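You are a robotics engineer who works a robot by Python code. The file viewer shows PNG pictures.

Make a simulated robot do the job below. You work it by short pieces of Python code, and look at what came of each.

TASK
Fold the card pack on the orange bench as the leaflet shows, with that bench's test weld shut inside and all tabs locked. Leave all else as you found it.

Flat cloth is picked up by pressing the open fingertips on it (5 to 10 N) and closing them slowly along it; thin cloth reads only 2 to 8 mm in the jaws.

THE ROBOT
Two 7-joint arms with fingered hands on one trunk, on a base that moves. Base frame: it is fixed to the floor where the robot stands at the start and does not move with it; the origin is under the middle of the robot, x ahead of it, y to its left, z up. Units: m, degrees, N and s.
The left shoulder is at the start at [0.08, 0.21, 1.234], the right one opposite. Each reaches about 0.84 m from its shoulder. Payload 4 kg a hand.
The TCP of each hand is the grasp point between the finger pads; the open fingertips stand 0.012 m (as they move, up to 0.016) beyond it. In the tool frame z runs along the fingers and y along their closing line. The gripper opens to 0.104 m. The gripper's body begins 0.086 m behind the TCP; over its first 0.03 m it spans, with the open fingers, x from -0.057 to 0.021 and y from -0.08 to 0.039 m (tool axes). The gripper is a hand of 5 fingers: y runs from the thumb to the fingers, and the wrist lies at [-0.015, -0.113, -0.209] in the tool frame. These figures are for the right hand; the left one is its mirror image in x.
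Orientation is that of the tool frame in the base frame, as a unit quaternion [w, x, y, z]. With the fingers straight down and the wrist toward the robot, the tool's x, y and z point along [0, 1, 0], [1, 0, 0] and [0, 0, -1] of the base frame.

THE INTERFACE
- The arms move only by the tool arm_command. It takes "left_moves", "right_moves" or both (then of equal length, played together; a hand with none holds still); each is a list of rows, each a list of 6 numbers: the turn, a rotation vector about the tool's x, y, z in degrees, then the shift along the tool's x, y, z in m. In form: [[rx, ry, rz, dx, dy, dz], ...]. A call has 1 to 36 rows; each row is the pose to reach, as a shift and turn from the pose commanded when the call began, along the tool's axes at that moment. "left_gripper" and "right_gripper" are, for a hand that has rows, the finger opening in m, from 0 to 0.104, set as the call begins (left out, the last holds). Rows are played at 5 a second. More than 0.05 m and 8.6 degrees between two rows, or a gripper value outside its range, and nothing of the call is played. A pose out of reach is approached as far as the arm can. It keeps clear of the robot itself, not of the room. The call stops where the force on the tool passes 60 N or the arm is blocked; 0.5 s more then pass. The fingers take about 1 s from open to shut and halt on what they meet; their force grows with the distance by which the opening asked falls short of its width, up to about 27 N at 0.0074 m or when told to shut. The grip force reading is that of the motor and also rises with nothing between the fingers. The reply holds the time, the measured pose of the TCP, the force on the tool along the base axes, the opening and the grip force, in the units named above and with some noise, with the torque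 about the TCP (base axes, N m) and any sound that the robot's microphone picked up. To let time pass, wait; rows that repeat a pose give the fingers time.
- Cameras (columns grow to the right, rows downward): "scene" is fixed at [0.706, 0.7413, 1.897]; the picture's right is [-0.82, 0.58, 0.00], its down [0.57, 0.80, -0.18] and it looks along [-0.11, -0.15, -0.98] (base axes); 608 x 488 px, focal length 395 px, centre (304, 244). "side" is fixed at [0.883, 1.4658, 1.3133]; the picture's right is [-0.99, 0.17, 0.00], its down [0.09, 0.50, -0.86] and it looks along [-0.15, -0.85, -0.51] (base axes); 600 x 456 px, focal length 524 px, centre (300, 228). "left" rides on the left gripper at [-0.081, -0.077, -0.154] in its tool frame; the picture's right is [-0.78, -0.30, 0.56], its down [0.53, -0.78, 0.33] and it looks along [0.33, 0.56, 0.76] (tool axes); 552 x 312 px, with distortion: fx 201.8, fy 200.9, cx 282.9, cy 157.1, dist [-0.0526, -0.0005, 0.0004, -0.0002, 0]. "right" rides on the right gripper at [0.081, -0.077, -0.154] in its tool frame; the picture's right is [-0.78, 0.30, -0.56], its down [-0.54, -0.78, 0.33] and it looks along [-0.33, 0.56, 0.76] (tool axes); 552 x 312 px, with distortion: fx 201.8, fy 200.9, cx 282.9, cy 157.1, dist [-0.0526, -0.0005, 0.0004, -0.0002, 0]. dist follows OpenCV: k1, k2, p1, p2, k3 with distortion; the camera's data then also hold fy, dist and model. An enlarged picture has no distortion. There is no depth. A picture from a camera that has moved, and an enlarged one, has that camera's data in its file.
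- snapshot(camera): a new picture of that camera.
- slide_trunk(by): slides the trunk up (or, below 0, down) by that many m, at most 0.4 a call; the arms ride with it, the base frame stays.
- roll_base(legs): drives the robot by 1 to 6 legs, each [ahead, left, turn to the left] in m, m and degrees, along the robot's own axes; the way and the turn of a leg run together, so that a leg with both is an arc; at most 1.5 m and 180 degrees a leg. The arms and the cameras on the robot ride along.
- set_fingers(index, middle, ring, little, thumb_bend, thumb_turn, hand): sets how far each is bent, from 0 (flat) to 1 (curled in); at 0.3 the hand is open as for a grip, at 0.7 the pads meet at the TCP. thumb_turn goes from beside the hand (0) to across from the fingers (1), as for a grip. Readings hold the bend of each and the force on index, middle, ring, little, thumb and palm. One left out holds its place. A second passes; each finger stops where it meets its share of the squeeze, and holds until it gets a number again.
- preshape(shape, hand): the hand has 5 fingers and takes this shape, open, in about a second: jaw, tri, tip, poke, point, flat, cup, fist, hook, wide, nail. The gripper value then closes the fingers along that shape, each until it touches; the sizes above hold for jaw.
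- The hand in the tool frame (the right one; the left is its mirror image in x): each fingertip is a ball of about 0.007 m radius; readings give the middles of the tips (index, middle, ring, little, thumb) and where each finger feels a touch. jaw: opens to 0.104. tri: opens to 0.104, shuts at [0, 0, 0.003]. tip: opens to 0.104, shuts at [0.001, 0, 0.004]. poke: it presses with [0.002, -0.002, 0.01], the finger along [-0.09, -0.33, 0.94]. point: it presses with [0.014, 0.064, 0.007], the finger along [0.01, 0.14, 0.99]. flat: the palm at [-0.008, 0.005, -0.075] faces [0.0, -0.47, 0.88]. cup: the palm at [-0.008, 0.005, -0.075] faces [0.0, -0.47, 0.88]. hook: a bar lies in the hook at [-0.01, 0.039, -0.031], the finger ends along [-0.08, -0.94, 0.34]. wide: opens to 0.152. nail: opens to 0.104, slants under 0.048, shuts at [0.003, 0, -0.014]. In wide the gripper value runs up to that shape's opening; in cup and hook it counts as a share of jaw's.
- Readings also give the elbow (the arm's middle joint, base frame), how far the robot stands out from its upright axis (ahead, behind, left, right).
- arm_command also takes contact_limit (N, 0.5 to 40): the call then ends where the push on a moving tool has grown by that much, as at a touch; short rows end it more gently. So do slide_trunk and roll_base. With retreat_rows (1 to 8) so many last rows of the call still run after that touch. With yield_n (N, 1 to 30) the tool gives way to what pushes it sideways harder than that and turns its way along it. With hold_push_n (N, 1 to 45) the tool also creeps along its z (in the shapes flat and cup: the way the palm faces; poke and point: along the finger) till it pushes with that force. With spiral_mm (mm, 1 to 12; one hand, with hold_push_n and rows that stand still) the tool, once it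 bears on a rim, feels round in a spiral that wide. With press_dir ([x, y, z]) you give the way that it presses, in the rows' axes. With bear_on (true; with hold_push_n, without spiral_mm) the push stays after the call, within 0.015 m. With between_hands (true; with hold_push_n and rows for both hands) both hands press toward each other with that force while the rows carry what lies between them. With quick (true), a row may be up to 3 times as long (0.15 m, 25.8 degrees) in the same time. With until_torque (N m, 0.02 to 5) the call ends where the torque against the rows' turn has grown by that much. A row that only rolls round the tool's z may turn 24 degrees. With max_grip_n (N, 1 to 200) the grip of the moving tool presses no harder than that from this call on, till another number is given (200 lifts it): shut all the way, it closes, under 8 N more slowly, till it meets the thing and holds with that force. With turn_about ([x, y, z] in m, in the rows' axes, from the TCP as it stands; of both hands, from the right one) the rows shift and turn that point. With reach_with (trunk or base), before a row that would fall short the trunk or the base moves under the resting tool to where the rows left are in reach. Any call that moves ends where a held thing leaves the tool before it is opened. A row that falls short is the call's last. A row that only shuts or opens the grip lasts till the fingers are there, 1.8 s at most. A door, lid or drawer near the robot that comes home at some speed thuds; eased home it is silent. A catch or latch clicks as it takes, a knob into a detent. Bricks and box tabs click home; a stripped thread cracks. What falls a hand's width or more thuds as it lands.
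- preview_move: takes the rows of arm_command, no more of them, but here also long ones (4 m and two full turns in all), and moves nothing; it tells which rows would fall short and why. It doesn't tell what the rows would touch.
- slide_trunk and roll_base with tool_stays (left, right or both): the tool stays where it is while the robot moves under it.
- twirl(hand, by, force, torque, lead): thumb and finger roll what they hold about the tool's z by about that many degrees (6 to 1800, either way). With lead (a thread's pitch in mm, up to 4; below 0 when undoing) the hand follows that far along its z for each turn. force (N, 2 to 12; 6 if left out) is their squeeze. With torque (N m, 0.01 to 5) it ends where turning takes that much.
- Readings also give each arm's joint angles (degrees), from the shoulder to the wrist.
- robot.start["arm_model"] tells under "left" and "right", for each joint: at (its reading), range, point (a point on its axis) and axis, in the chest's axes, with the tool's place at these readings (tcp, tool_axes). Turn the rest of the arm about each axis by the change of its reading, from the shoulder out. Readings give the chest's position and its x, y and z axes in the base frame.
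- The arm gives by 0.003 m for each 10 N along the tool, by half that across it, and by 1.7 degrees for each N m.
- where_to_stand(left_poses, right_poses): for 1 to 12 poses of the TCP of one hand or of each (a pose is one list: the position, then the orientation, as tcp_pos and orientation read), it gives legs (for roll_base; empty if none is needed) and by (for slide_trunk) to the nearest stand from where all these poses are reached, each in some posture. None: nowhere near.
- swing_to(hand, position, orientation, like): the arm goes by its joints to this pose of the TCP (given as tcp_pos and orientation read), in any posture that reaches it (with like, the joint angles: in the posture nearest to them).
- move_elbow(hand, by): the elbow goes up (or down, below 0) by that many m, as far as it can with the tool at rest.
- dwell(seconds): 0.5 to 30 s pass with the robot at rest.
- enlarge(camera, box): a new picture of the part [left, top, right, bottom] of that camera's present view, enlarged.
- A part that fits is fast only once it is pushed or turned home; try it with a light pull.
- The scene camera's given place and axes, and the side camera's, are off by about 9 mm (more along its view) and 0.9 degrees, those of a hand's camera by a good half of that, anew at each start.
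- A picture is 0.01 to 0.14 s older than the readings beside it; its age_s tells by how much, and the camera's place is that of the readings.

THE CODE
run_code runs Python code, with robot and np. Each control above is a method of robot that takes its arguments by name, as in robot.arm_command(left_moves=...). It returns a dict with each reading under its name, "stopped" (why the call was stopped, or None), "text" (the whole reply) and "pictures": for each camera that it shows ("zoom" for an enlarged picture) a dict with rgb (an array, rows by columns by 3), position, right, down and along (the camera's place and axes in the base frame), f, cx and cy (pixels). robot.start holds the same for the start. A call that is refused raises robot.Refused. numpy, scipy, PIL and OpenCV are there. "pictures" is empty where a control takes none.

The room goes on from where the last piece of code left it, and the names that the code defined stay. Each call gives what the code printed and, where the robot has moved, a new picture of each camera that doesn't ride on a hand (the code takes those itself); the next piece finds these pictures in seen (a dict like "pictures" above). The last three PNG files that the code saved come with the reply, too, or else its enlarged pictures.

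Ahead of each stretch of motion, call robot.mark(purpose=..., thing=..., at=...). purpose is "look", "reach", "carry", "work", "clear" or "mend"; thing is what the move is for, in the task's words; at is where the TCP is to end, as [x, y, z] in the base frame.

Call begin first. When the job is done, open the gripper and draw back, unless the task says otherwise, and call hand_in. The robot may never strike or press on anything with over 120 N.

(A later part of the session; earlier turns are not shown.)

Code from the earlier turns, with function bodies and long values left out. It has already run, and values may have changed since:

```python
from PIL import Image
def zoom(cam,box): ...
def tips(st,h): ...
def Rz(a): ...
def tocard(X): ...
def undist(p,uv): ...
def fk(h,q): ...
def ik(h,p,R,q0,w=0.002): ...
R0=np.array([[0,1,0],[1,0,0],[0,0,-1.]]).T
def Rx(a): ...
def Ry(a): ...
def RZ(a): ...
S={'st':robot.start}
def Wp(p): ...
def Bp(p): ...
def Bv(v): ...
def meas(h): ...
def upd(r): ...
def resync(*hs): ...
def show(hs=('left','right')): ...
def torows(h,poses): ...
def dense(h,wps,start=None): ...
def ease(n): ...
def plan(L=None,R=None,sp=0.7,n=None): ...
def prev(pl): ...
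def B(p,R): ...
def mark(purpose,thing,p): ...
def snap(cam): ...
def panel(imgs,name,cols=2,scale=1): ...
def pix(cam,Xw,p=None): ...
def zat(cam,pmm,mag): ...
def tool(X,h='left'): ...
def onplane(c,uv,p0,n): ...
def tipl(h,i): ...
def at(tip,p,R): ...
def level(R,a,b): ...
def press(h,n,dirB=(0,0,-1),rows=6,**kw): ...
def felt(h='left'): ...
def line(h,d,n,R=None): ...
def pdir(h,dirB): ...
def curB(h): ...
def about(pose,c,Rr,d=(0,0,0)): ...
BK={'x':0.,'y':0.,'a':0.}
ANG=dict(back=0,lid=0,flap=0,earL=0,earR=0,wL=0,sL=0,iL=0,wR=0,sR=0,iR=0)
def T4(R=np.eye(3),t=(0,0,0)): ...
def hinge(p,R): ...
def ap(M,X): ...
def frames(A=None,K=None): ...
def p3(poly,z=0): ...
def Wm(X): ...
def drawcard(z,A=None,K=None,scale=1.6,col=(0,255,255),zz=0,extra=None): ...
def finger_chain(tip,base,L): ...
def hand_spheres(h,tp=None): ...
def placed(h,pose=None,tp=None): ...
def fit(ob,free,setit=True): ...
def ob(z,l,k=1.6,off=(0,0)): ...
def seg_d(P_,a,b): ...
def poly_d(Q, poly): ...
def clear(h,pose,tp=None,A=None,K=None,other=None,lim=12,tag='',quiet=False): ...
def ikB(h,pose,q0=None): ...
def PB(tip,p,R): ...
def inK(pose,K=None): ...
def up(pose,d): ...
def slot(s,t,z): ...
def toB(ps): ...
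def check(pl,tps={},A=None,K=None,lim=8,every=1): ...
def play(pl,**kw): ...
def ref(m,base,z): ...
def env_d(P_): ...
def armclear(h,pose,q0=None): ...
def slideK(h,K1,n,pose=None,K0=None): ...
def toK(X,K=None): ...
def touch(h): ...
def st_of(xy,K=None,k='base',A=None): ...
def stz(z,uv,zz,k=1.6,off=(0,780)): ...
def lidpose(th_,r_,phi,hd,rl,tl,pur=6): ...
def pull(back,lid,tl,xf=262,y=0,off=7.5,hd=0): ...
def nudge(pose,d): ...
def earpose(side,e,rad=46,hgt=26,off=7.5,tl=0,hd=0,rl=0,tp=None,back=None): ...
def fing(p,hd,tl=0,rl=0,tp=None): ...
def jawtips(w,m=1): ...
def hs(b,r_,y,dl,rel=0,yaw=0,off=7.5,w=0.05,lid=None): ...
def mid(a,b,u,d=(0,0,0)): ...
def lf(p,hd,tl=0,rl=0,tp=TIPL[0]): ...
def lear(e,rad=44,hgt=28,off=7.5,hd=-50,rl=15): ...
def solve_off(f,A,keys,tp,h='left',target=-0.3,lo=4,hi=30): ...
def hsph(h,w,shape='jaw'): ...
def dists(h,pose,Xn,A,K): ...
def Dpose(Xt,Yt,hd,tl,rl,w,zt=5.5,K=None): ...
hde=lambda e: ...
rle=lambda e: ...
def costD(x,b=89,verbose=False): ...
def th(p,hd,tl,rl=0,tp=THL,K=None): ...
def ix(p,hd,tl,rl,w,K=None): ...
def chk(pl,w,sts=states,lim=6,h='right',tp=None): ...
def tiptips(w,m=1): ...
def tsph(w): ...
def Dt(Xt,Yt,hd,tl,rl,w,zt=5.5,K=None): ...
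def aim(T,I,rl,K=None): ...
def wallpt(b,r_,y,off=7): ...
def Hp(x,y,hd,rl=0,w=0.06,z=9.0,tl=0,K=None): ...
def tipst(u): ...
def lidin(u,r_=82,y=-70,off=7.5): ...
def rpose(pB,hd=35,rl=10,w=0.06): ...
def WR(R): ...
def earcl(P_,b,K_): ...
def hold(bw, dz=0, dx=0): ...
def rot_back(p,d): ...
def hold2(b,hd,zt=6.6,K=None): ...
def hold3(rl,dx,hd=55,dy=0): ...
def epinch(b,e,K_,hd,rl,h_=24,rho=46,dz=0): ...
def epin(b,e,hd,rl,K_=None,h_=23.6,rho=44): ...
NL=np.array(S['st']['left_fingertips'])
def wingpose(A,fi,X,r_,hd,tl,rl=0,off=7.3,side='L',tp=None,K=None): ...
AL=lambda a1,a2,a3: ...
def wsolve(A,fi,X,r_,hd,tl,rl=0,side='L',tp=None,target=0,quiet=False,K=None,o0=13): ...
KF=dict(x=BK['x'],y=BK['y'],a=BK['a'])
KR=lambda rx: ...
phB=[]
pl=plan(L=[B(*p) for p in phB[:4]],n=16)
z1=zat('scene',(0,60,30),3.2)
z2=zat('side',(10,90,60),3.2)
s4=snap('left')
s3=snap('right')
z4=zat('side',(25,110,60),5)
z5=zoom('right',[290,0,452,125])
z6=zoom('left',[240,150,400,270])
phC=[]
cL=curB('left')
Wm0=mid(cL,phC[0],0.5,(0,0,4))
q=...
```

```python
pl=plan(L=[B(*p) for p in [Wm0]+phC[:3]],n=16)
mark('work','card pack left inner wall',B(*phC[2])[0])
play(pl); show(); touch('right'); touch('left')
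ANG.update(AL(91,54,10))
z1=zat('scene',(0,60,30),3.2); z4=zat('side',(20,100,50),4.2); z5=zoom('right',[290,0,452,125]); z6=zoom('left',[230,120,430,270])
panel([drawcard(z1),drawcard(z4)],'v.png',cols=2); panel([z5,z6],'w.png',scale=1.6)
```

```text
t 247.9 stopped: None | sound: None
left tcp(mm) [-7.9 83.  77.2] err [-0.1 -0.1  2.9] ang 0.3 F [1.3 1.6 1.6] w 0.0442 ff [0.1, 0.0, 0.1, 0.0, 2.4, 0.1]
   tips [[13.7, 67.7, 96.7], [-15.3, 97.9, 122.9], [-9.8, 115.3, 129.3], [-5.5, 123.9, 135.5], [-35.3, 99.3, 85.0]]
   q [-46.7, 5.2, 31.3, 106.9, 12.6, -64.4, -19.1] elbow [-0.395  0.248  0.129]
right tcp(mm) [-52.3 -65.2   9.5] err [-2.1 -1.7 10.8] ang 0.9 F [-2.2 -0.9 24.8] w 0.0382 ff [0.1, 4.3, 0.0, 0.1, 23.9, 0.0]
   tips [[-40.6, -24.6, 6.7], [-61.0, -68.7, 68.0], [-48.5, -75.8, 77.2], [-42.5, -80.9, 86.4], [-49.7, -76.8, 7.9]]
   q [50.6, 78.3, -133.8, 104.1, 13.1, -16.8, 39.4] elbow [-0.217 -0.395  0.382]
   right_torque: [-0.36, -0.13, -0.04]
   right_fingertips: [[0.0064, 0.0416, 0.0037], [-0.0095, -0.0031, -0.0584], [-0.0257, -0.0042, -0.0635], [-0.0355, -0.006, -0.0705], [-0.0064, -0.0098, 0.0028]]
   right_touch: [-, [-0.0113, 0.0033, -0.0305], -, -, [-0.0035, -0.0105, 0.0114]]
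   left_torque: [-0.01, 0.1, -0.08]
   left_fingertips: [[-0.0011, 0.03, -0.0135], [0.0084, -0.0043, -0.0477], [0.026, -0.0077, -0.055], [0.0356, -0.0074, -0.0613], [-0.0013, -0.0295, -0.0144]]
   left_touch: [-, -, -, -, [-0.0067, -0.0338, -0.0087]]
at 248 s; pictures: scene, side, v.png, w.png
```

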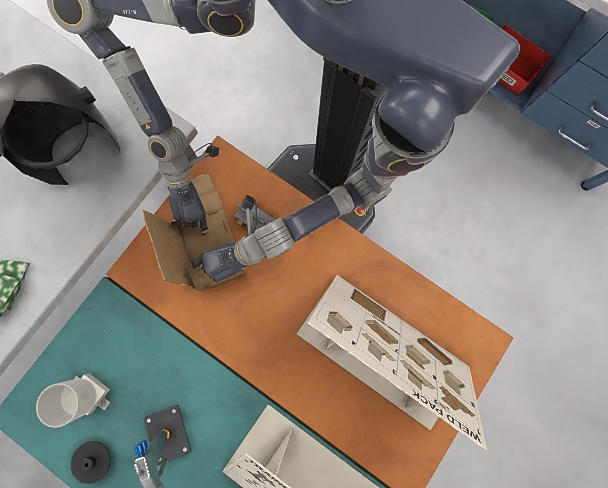

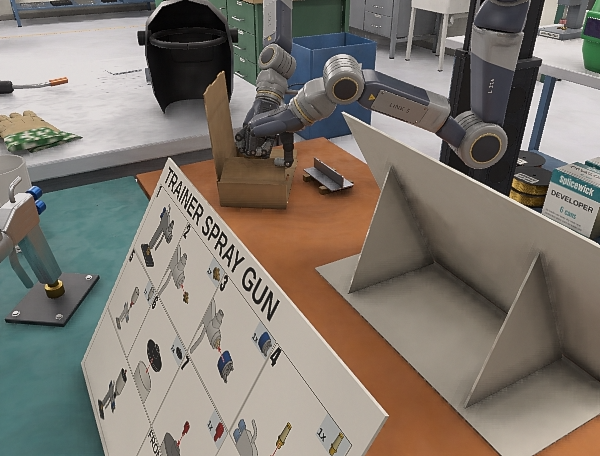

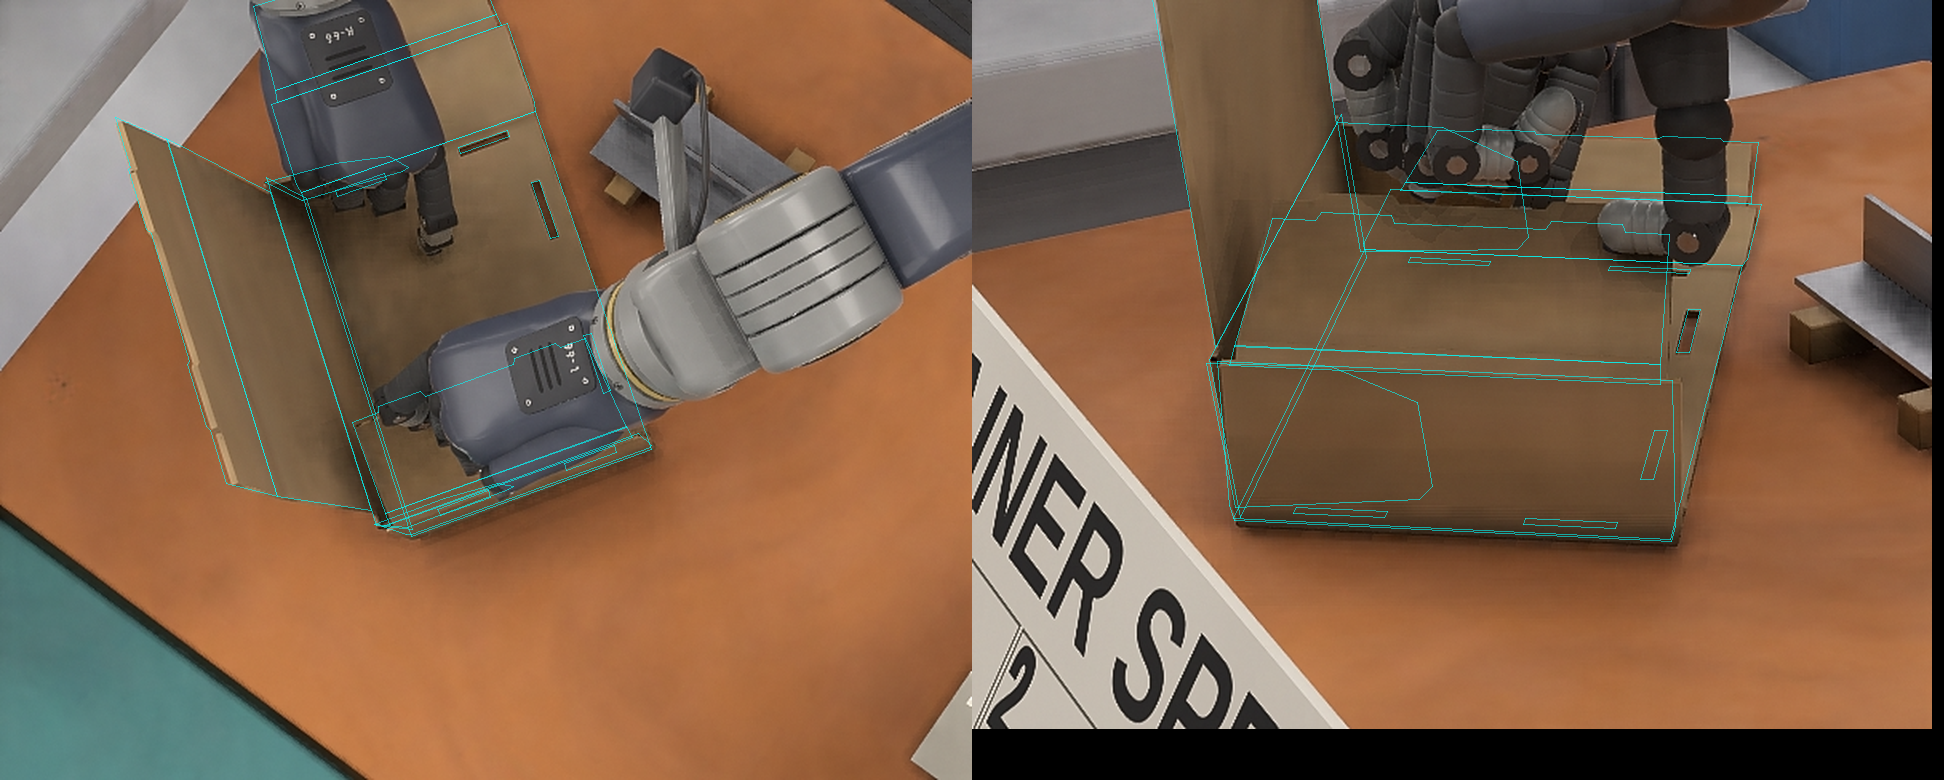

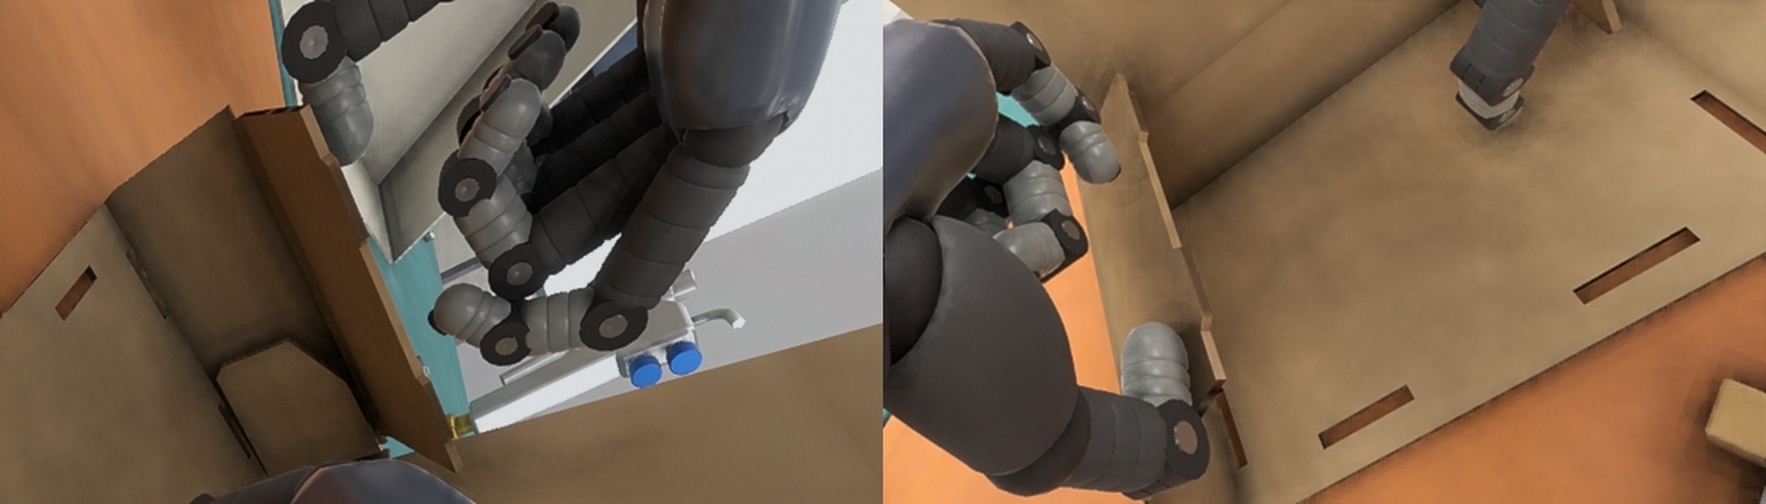

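```python
pl=plan(L=[B(*p) for p in phC[3:]],n=19)
mark('work','card pack left inner wall',B(*phC[-1])[0])
play(pl); show(); touch('right'); touch('left')
ANG.update(AL(92,90,12))
print(np.round(toK(Bp(tips(S['st'],'left'))*1000,KF),1))
z1=zat('scene',(0,60,30),3.2); z4=zat('side',(20,100,50),4.2); z5=zoom('right',[290,0,452,125]); z6=zoom('left',[230,120,470,300])
panel([drawcard(z1),drawcard(z4)],'v.png',cols=2); panel([z5,z6],'w.png',scale=1.6)
```

```text
t 252.2 stopped: None | sound: None
left tcp(mm) [11.2 97.2 41. ] err [-0.3 -0.3  1.4] ang 0.4 F [-0.1 -1.1  3.6] w 0.0461 ff [3.5, 0.0, 0.0, 0.1, 0.1, 0.1]
   tips [[-1.4, 67.8, 48.7], [17.4, 89.9, 88.6], [34.5, 85.4, 96.4], [42.9, 80.5, 102.6], [20.3, 123.7, 61.5]]
   q [-23.0, 38.9, 17.8, 65.3, 15.4, -107.8, -97.6] elbow [-0.234  0.189  0.183]
right tcp(mm) [-52.6 -65.3   9.3] err [-2.5 -1.9 10.5] ang 1.0 F [-3.1 -0.8 25. ] w 0.0379 ff [0.0, 3.9, 0.0, 0.0, 24.6, 0.1]
   tips [[-41.0, -24.7, 6.6], [-61.4, -68.9, 67.7], [-49.0, -76.0, 77.0], [-43.0, -81.1, 86.2], [-51.1, -75.4, 8.4]]
   q [50.7, 78.3, -133.8, 104.3, 13.1, -16.9, 39.3] elbow [-0.217 -0.395  0.382]
   right_torque: [-0.34, -0.13, -0.02]
   right_fingertips: [[0.0064, 0.0416, 0.0037], [-0.0095, -0.0031, -0.0584], [-0.0257, -0.0042, -0.0635], [-0.0355, -0.006, -0.0705], [-0.0051, -0.0088, 0.0018]]
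   right_touch: [-, [-0.011, 0.0026, -0.0297], -, -, [-0.0041, -0.0115, 0.0113]]
   left_torque: [-0.08, 0.07, 0.03]
   left_fingertips: [[-0.0011, 0.03, -0.0135], [0.0084, -0.0043, -0.0477], [0.026, -0.0077, -0.055], [0.0356, -0.0074, -0.0613], [-0.0011, -0.0313, -0.015]]
   left_touch: [[-0.0055, 0.027, -0.0059], -, -, -, -]
[[ -4.2  50.9  48.7]
 [  1.5  79.3  88.6]
 [ 18.7  83.6  96.4]
 [ 28.4  83.5 102.6]
 [-12.3 110.3  61.5]]
at 252 s; pictures: scene, side, v.png, w.png
```

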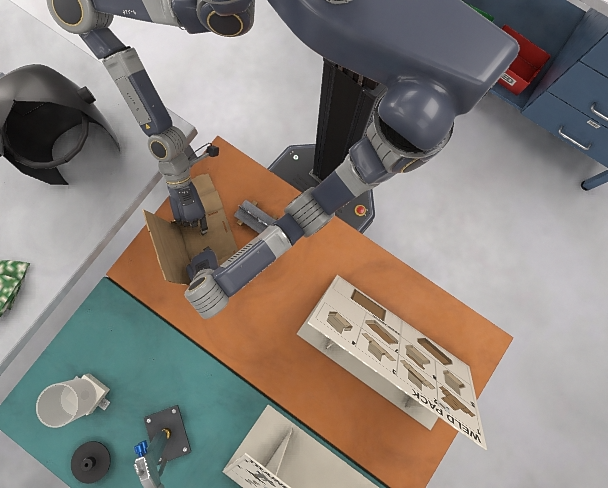

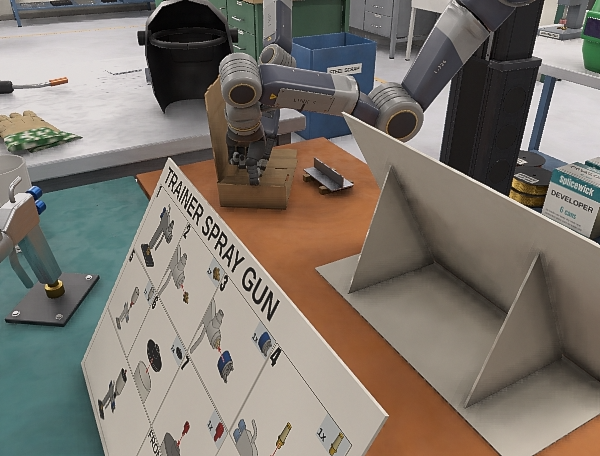

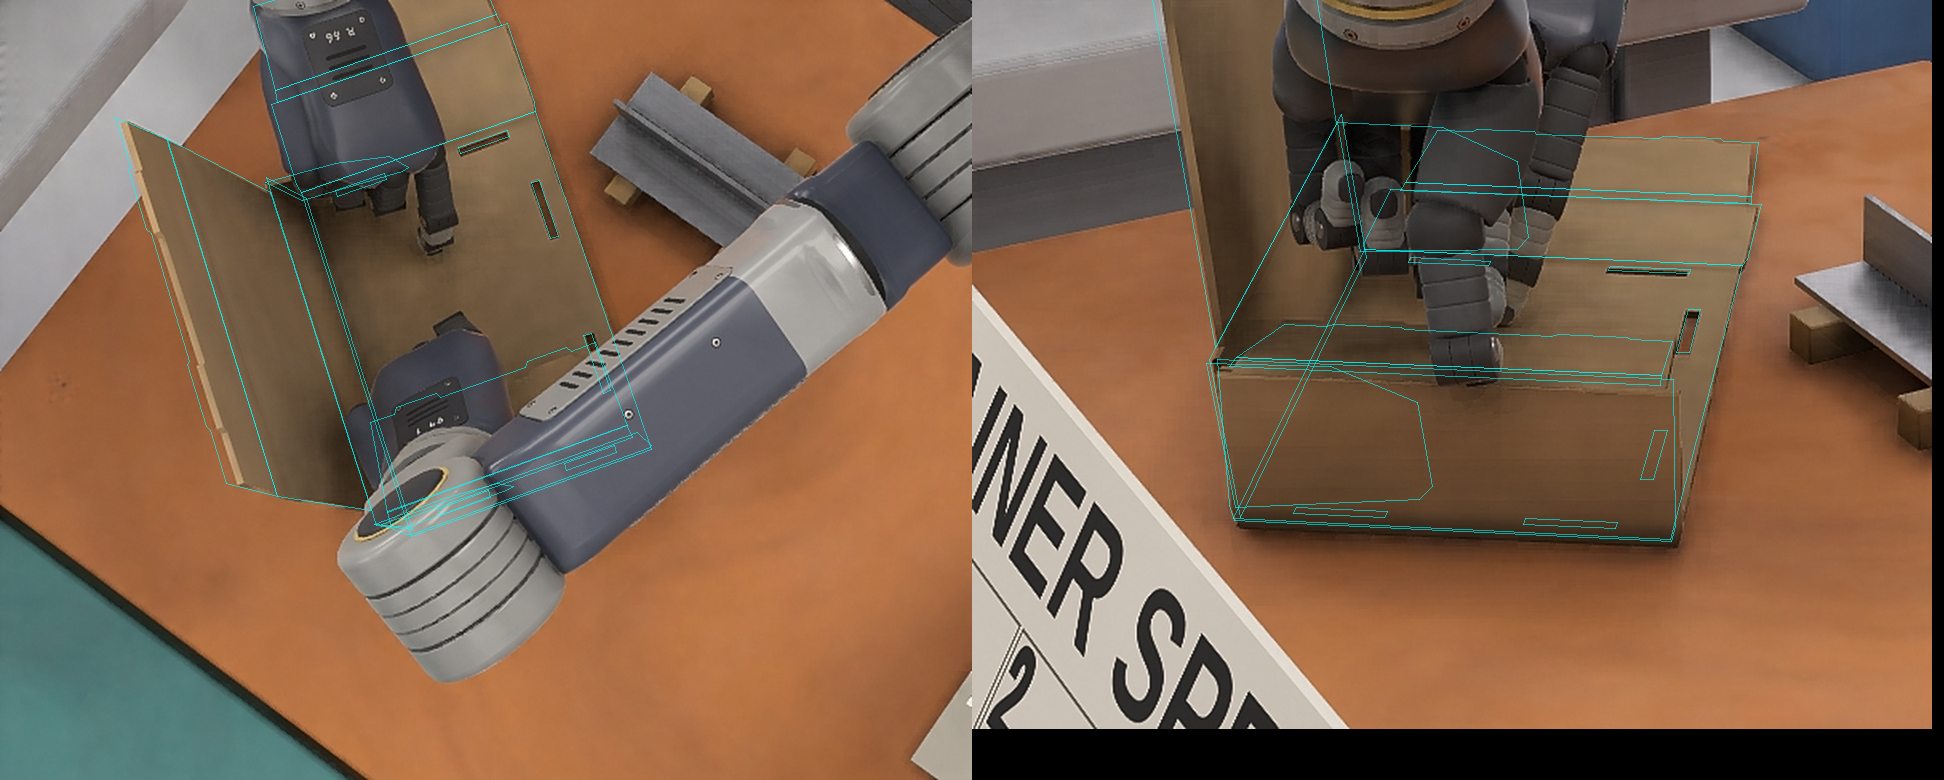

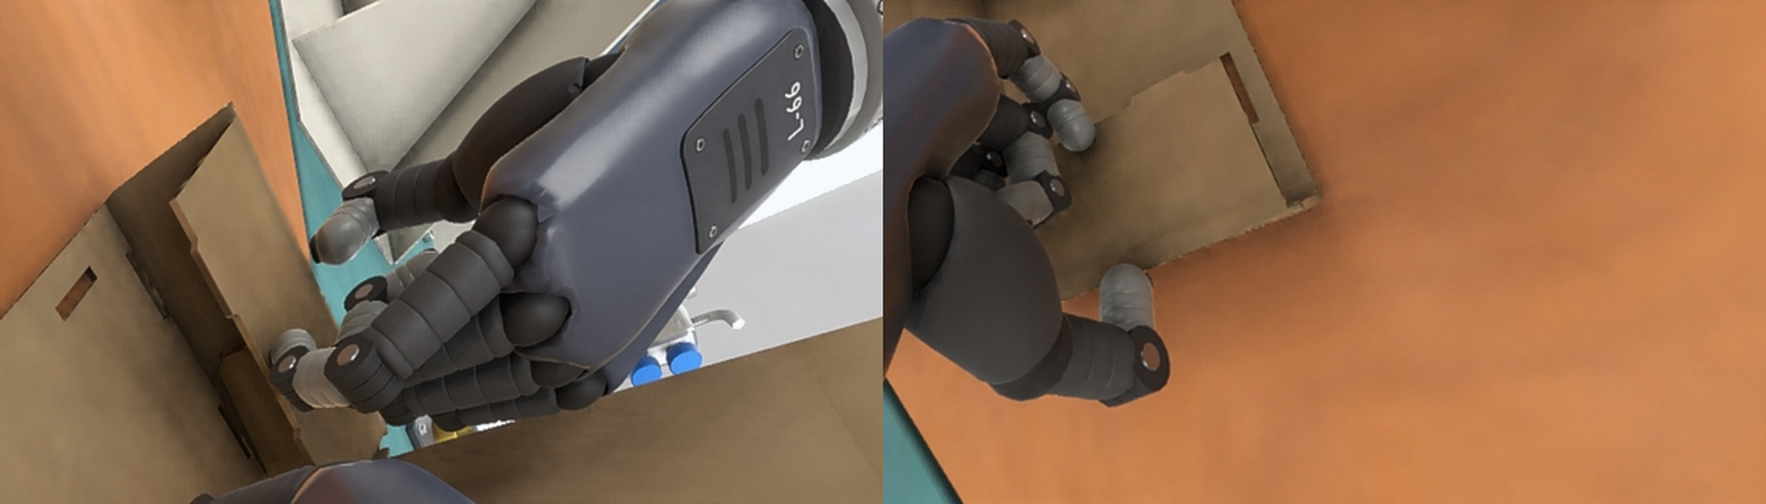

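```python
PP=inK((np.array([-5,95.3,33.]),RZ(-88)@Ry(3)@R0),KF)
print(np.round(toK(PP[0]+NL[[0,4]]*1000@PP[1].T,KF)).tolist())
clear('left',PP,NL,A=AL(90,98,22),lim=8); clear('left',PP,tiptips(0.004,-1),A=AL(90,90,90),lim=8); print(armclear('left',PP))
pl=plan(L=[B(*PP)],n=6)
mark('work','card pack left inner wall',B(*PP)[0])
play(pl); show(('left',)); touch('left')
print([l for l in S['st']['text'].split('\n') if l.startswith('left') and ('bend' in l)])
print(np.round(toK(Bp(tips(S['st'],'left'))*1000,KF),1))
ANG.update(AL(90,98,20))
z4=zat('side',(20,100,50),4.2); z5=zoom('right',[290,0,452,125]); z6=zoom('left',[230,120,470,300])
panel([z5,z6,z4],'w.png',scale=1.5)
```

```text
[[-4.0, 66.0, 45.0], [-7.0, 125.0, 49.0]]
 {'iL:f0tip': 0.1, 'sL:f1': 5.3, 'iL:f1': 5.4, 'wL:f1': 7.3}
 {'iL:f0tip': -2.7, 'wL:thtip': -2.2, 'wL:f0tip': 4.1, 'sL:f1': 4.4, 'iL:thtip': 4.6, 'iL:f1': 5.6, 'wL:thumb': 6.3, 'iL:f0': 7.1, 'sL:thtip': 7.2, 'wL:f1': 7.3, 'earL:f0tip': 7.5, 'sL:thumb': 7.6}
(array([ -18.,   42.,   19.,   56.,   19., -109., -108.]), np.float64(0.0), array([-217.,  197.,  195.]), array([ 79., 191., 248.]), {})
t 253.8 stopped: None | sound: None
left tcp(mm) [ 18.8 106.9  36. ] err [-0.7 -0.2  3. ] ang 0.6 F [-2.4 -2.8  3.6] w 0.0475 ff [4.8, 0.0, 0.1, 0.0, 0.0, 0.0]
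   tips [[3.3, 79.3, 48.6], [27.5, 104.7, 83.7], [44.6, 99.3, 91.1], [52.9, 94.3, 97.3], [31.9, 134.5, 52.4]]
   q [-18.8, 42.8, 21.1, 55.8, 18.3, -109.9, -108.0] elbow [-0.213  0.192  0.196]
   left_torque: [-0.08, 0.06, -0.03]
   left_fingertips: [[-0.0011, 0.031, -0.0141], [0.0084, -0.0043, -0.0477], [0.026, -0.0077, -0.055], [0.0356, -0.0074, -0.0613], [-0.0011, -0.0313, -0.015]]
   left_touch: [[-0.0043, 0.0275, -0.0063], -, -, -, -]
['left_bend: [0.6, 0.93, 0.95, 0.96, 0.39, 1.0]']
[[ -5.6  63.2  48.6]
 [  3.1  97.1  83.7]
 [ 20.7 100.7  91.1]
 [ 30.4 100.4  97.3]
 [ -7.5 125.3  52.4]]
at 254 s; pictures: scene, side, w.png
```

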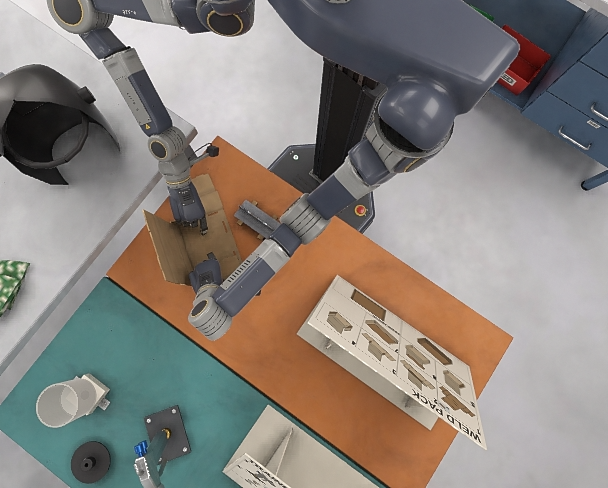

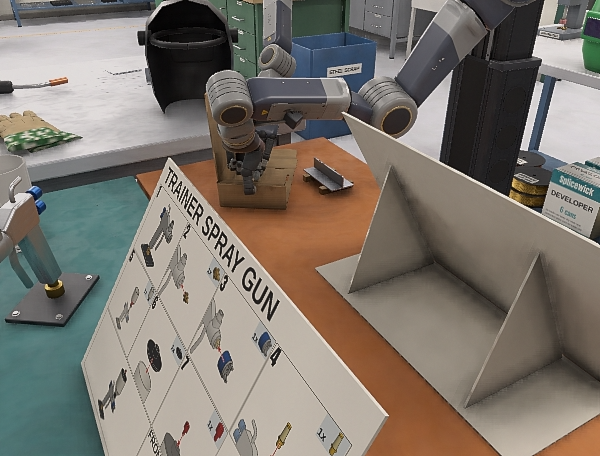

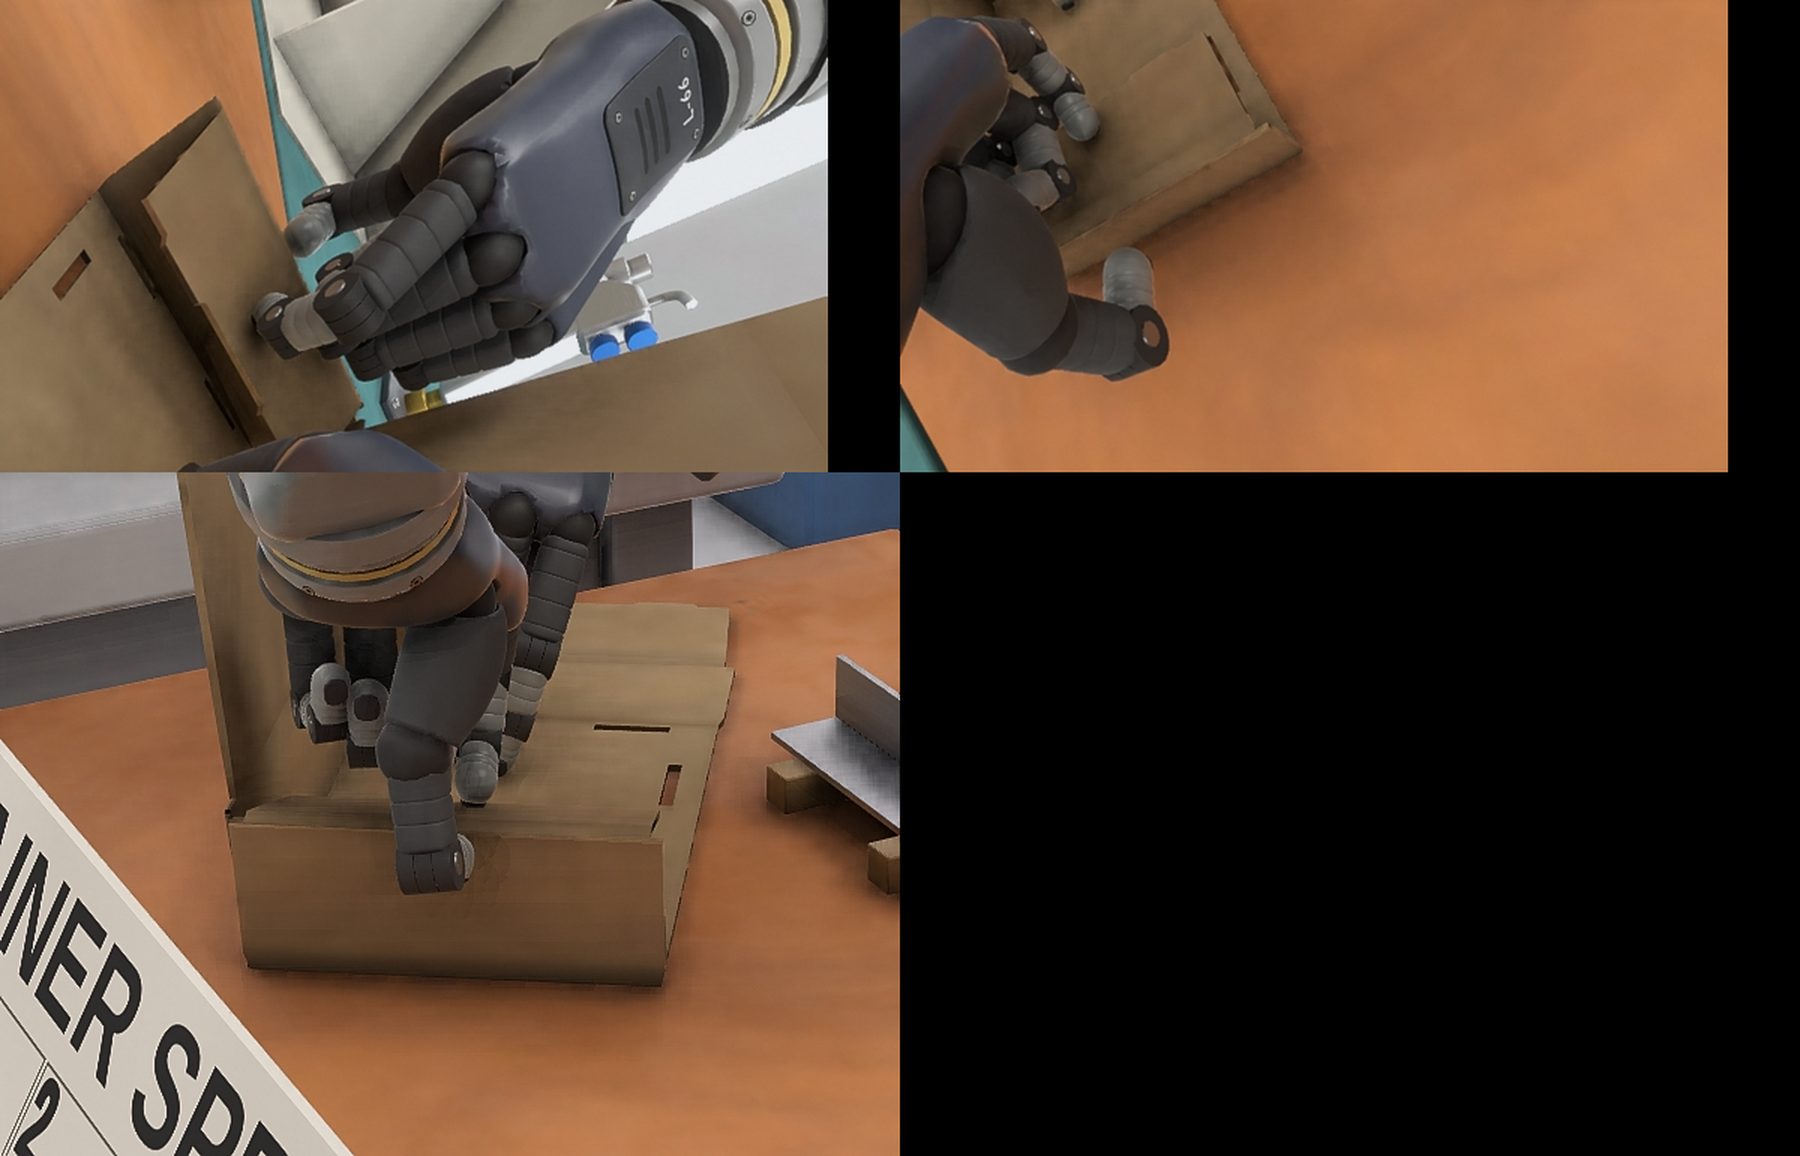

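```python
r=upd(robot.set_fingers(index=0.69,thumb_bend=0.69,hand='left')); show(); touch('left')
print([l for l in S['st']['text'].split('\n') if (l.startswith('left') and ('bend' in l)) or 'sound' in l])
print(np.round(toK(Bp(tips(S['st'],'left'))*1000,KF),1))
z4=zat('side',(20,100,50),4.2); z5=zoom('right',[290,0,452,125]); z6=zoom('left',[230,120,470,300])
panel([z5,z6,z4],'w.png',scale=1.5)
```

```text
t 255.1 stopped: None | sound: None
left tcp(mm) [ 22.9 114.6  37.6] err [3.5 7.6 4.6] ang 0.8 F [ 6.  14.7 10.8] w 0.0152 ff [8.8, 0.0, 0.0, 0.0, 22.7, 0.0]
   tips [[2.4, 94.5, 37.5], [31.3, 112.8, 85.4], [48.4, 107.7, 92.9], [56.7, 102.9, 99.2], [26.3, 109.5, 48.1]]
   q [-18.2, 42.8, 21.5, 56.4, 18.2, -110.1, -108.2] elbow [-0.213  0.196  0.198]
right tcp(mm) [-52.1 -64.5   9.4] err [-2.  -1.1 10.6] ang 0.9 F [-5.  -5.5 27.4] w 0.0427 ff [0.6, 0.1, 0.0, 0.0, 46.4, 0.0]
   tips [[-38.7, -21.3, 7.4], [-60.2, -67.0, 67.1], [-48.2, -75.0, 77.1], [-42.2, -80.2, 86.3], [-50.8, -77.4, 7.7]]
   q [50.9, 78.2, -133.9, 104.1, 13.0, -16.8, 39.3] elbow [-0.219 -0.396  0.381]
   left_mean force: [1.9, 6.75, 7.12]
   left_torque: [-0.32, 0.13, 0.22]
   left_fingertips: [[-0.0094, 0.0271, -0.0012], [0.0084, -0.0043, -0.0477], [0.026, -0.0077, -0.055], [0.0356, -0.0074, -0.0613], [0.0053, 0.0026, -0.0107]]
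   left_touch: [[-0.0099, 0.0241, 0.0007], -, -, -, [0.0059, 0.0092, -0.0089]]
['left_bend: [0.57, 0.93, 0.95, 0.96, 0.62, 1.0]']
[[-13.8  76.1  37.5]
 [  2.5 106.   85.4]
 [ 19.9 109.9  92.9]
 [ 29.5 109.8  99.2]
 [ -0.3 100.7  48.1]]
at 255 s; pictures: scene, side, w.png
```

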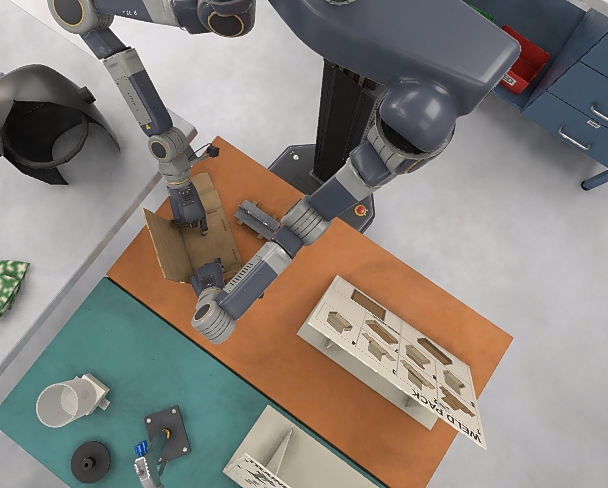

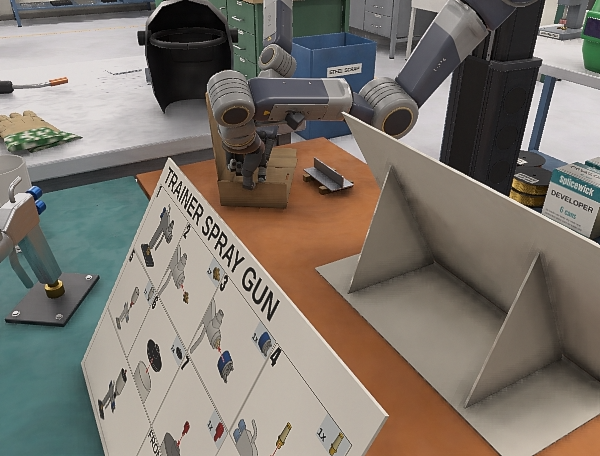

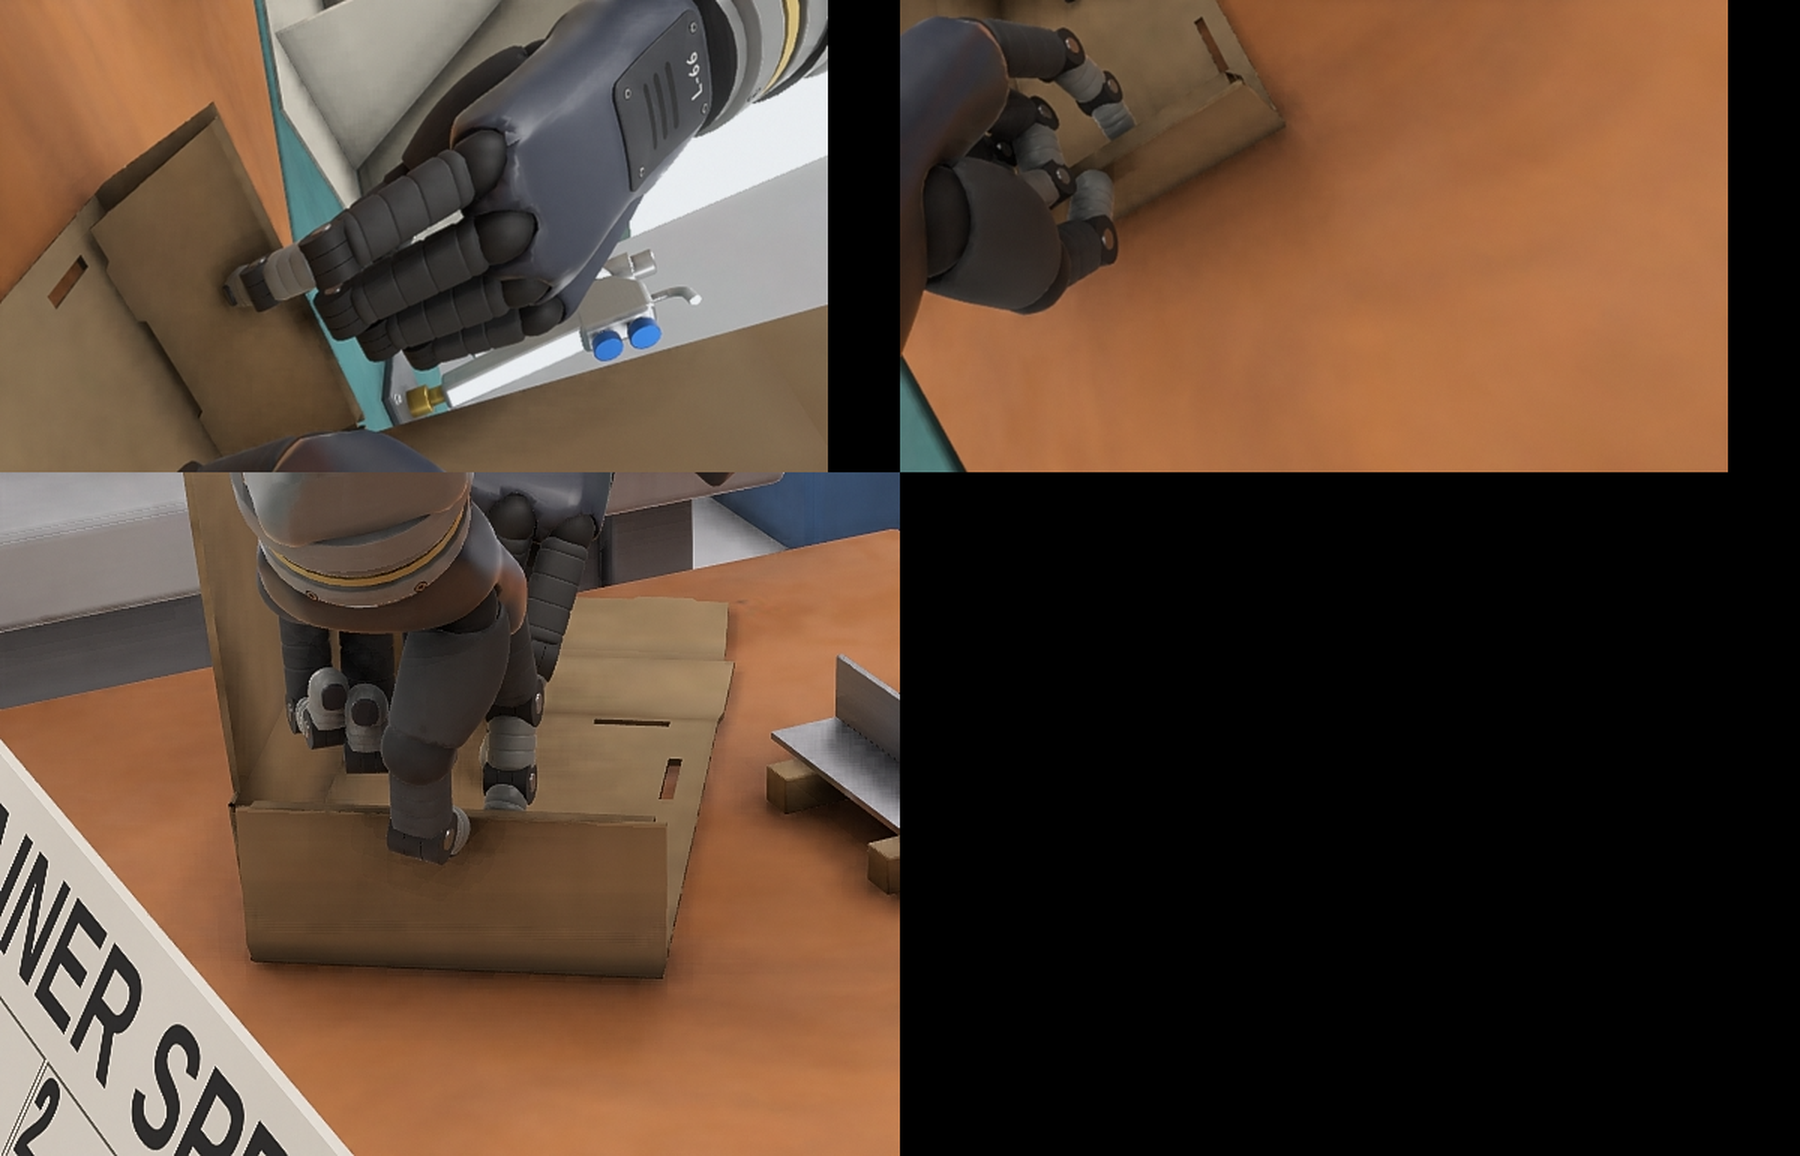

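```python
print(ANG,BK,KF)
show(); touch('left'); touch('right')
print({k:v for k,v in S['st'].items() if 'bend' in k or 'finger' in k})
z1=zat('scene',[-10,20,20],3.5); z2=zat('side',[-10,20,20],4)
z3=zoom('right',[290,0,452,125]); z4=snap('left')
panel([drawcard(z1),drawcard(z2),Image.fromarray(np.asarray(z3['rgb'])).resize((900,int(900*z3['rgb'].shape[0]/z3['rgb'].shape[1]))),Image.fromarray(np.asarray(z4['rgb'])).resize((960,543))],'v.png')
```

```text
{'back': np.float64(84.29290897814886), 'lid': np.float64(0.9788997739832943), 'flap': 0, 'earL': 90, 'earR': 95, 'wL': 90, 'sL': 98, 'iL': 20, 'wR': 0, 'sR': 0, 'iR': 0} {'x': np.float64(-22.478533658807486), 'y': np.float64(21.357287464992762), 'a': np.float64(-29.08651655181355), 'px': 66.5, 'ry': 0, 'py': -99, 'rx': 0} {'x': np.float64(-22.478533658807486), 'y': np.float64(21.357287464992762), 'a': np.float64(-29.08651655181355)}
t 255.1 stopped: None | sound: None
left tcp(mm) [ 22.9 114.6  37.6] err [3.5 7.6 4.6] ang 0.8 F [ 6.  14.7 10.8] w 0.0152 ff [8.8, 0.0, 0.0, 0.0, 22.7, 0.0]
   tips [[2.4, 94.5, 37.5], [31.3, 112.8, 85.4], [48.4, 107.7, 92.9], [56.7, 102.9, 99.2], [26.3, 109.5, 48.1]]
   q [-18.2, 42.8, 21.5, 56.4, 18.2, -110.1, -108.2] elbow [-0.213  0.196  0.198]
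right tcp(mm) [-52.1 -64.5   9.4] err [-2.  -1.1 10.6] ang 0.9 F [-5.  -5.5 27.4] w 0.0427 ff [0.6, 0.1, 0.0, 0.0, 46.4, 0.0]
   tips [[-38.7, -21.3, 7.4], [-60.2, -67.0, 67.1], [-48.2, -75.0, 77.1], [-42.2, -80.2, 86.3], [-50.8, -77.4, 7.7]]
   q [50.9, 78.2, -133.9, 104.1, 13.0, -16.8, 39.3] elbow [-0.219 -0.396  0.381]
   left_mean force: [1.9, 6.75, 7.12]
   left_torque: [-0.32, 0.13, 0.22]
   left_fingertips: [[-0.0094, 0.0271, -0.0012], [0.0084, -0.0043, -0.0477], [0.026, -0.0077, -0.055], [0.0356, -0.0074, -0.0613], [0.0053, 0.0026, -0.0107]]
   left_touch: [[-0.0099, 0.0241, 0.0007], -, -, -, [0.0059, 0.0092, -0.0089]]
   right_mean force: [-2.44, -2.72, 24.28]
   right_torque: [-0.41, -0.04, -0.11]
   right_fingertips: [[0.0057, 0.0448, 0.0032], [-0.0093, -0.0021, -0.0576], [-0.0257, -0.0042, -0.0635], [-0.0355, -0.006, -0.0705], [-0.0058, -0.0114, 0.0026]]
   right_touch: [[0.0104, 0.0491, 0.0107], -, -, -, [-0.004, -0.0145, 0.0115]]
{'left_bend': [0.57, 0.93, 0.95, 0.96, 0.62, 1.0], 'left_finger forces': [8.8, 0.0, 0.0, 0.0, 22.7, 0.0], 'left_fingertips': [[-0.0094, 0.0271, -0.0012], [0.0084, -0.0043, -0.0477], [0.026, -0.0077, -0.055], [0.0356, -0.0074, -0.0613], [0.0053, 0.0026, -0.0107]], 'right_bend': [0.41, 1.0, 1.0, 1.0, 0.68, 1.0], 'right_finger forces': [0.6, 0.1, 0.0, 0.0, 46.4, 0.0], 'right_fingertips': [[0.0057, 0.0448, 0.0032], [-0.0093, -0.0021, -0.0576], [-0.0257, -0.0042, -0.0635], [-0.0355, -0.006, -0.0705], [-0.0058, -0.0114, 0.0026]]}
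at 255 s; pictures: v.png
```

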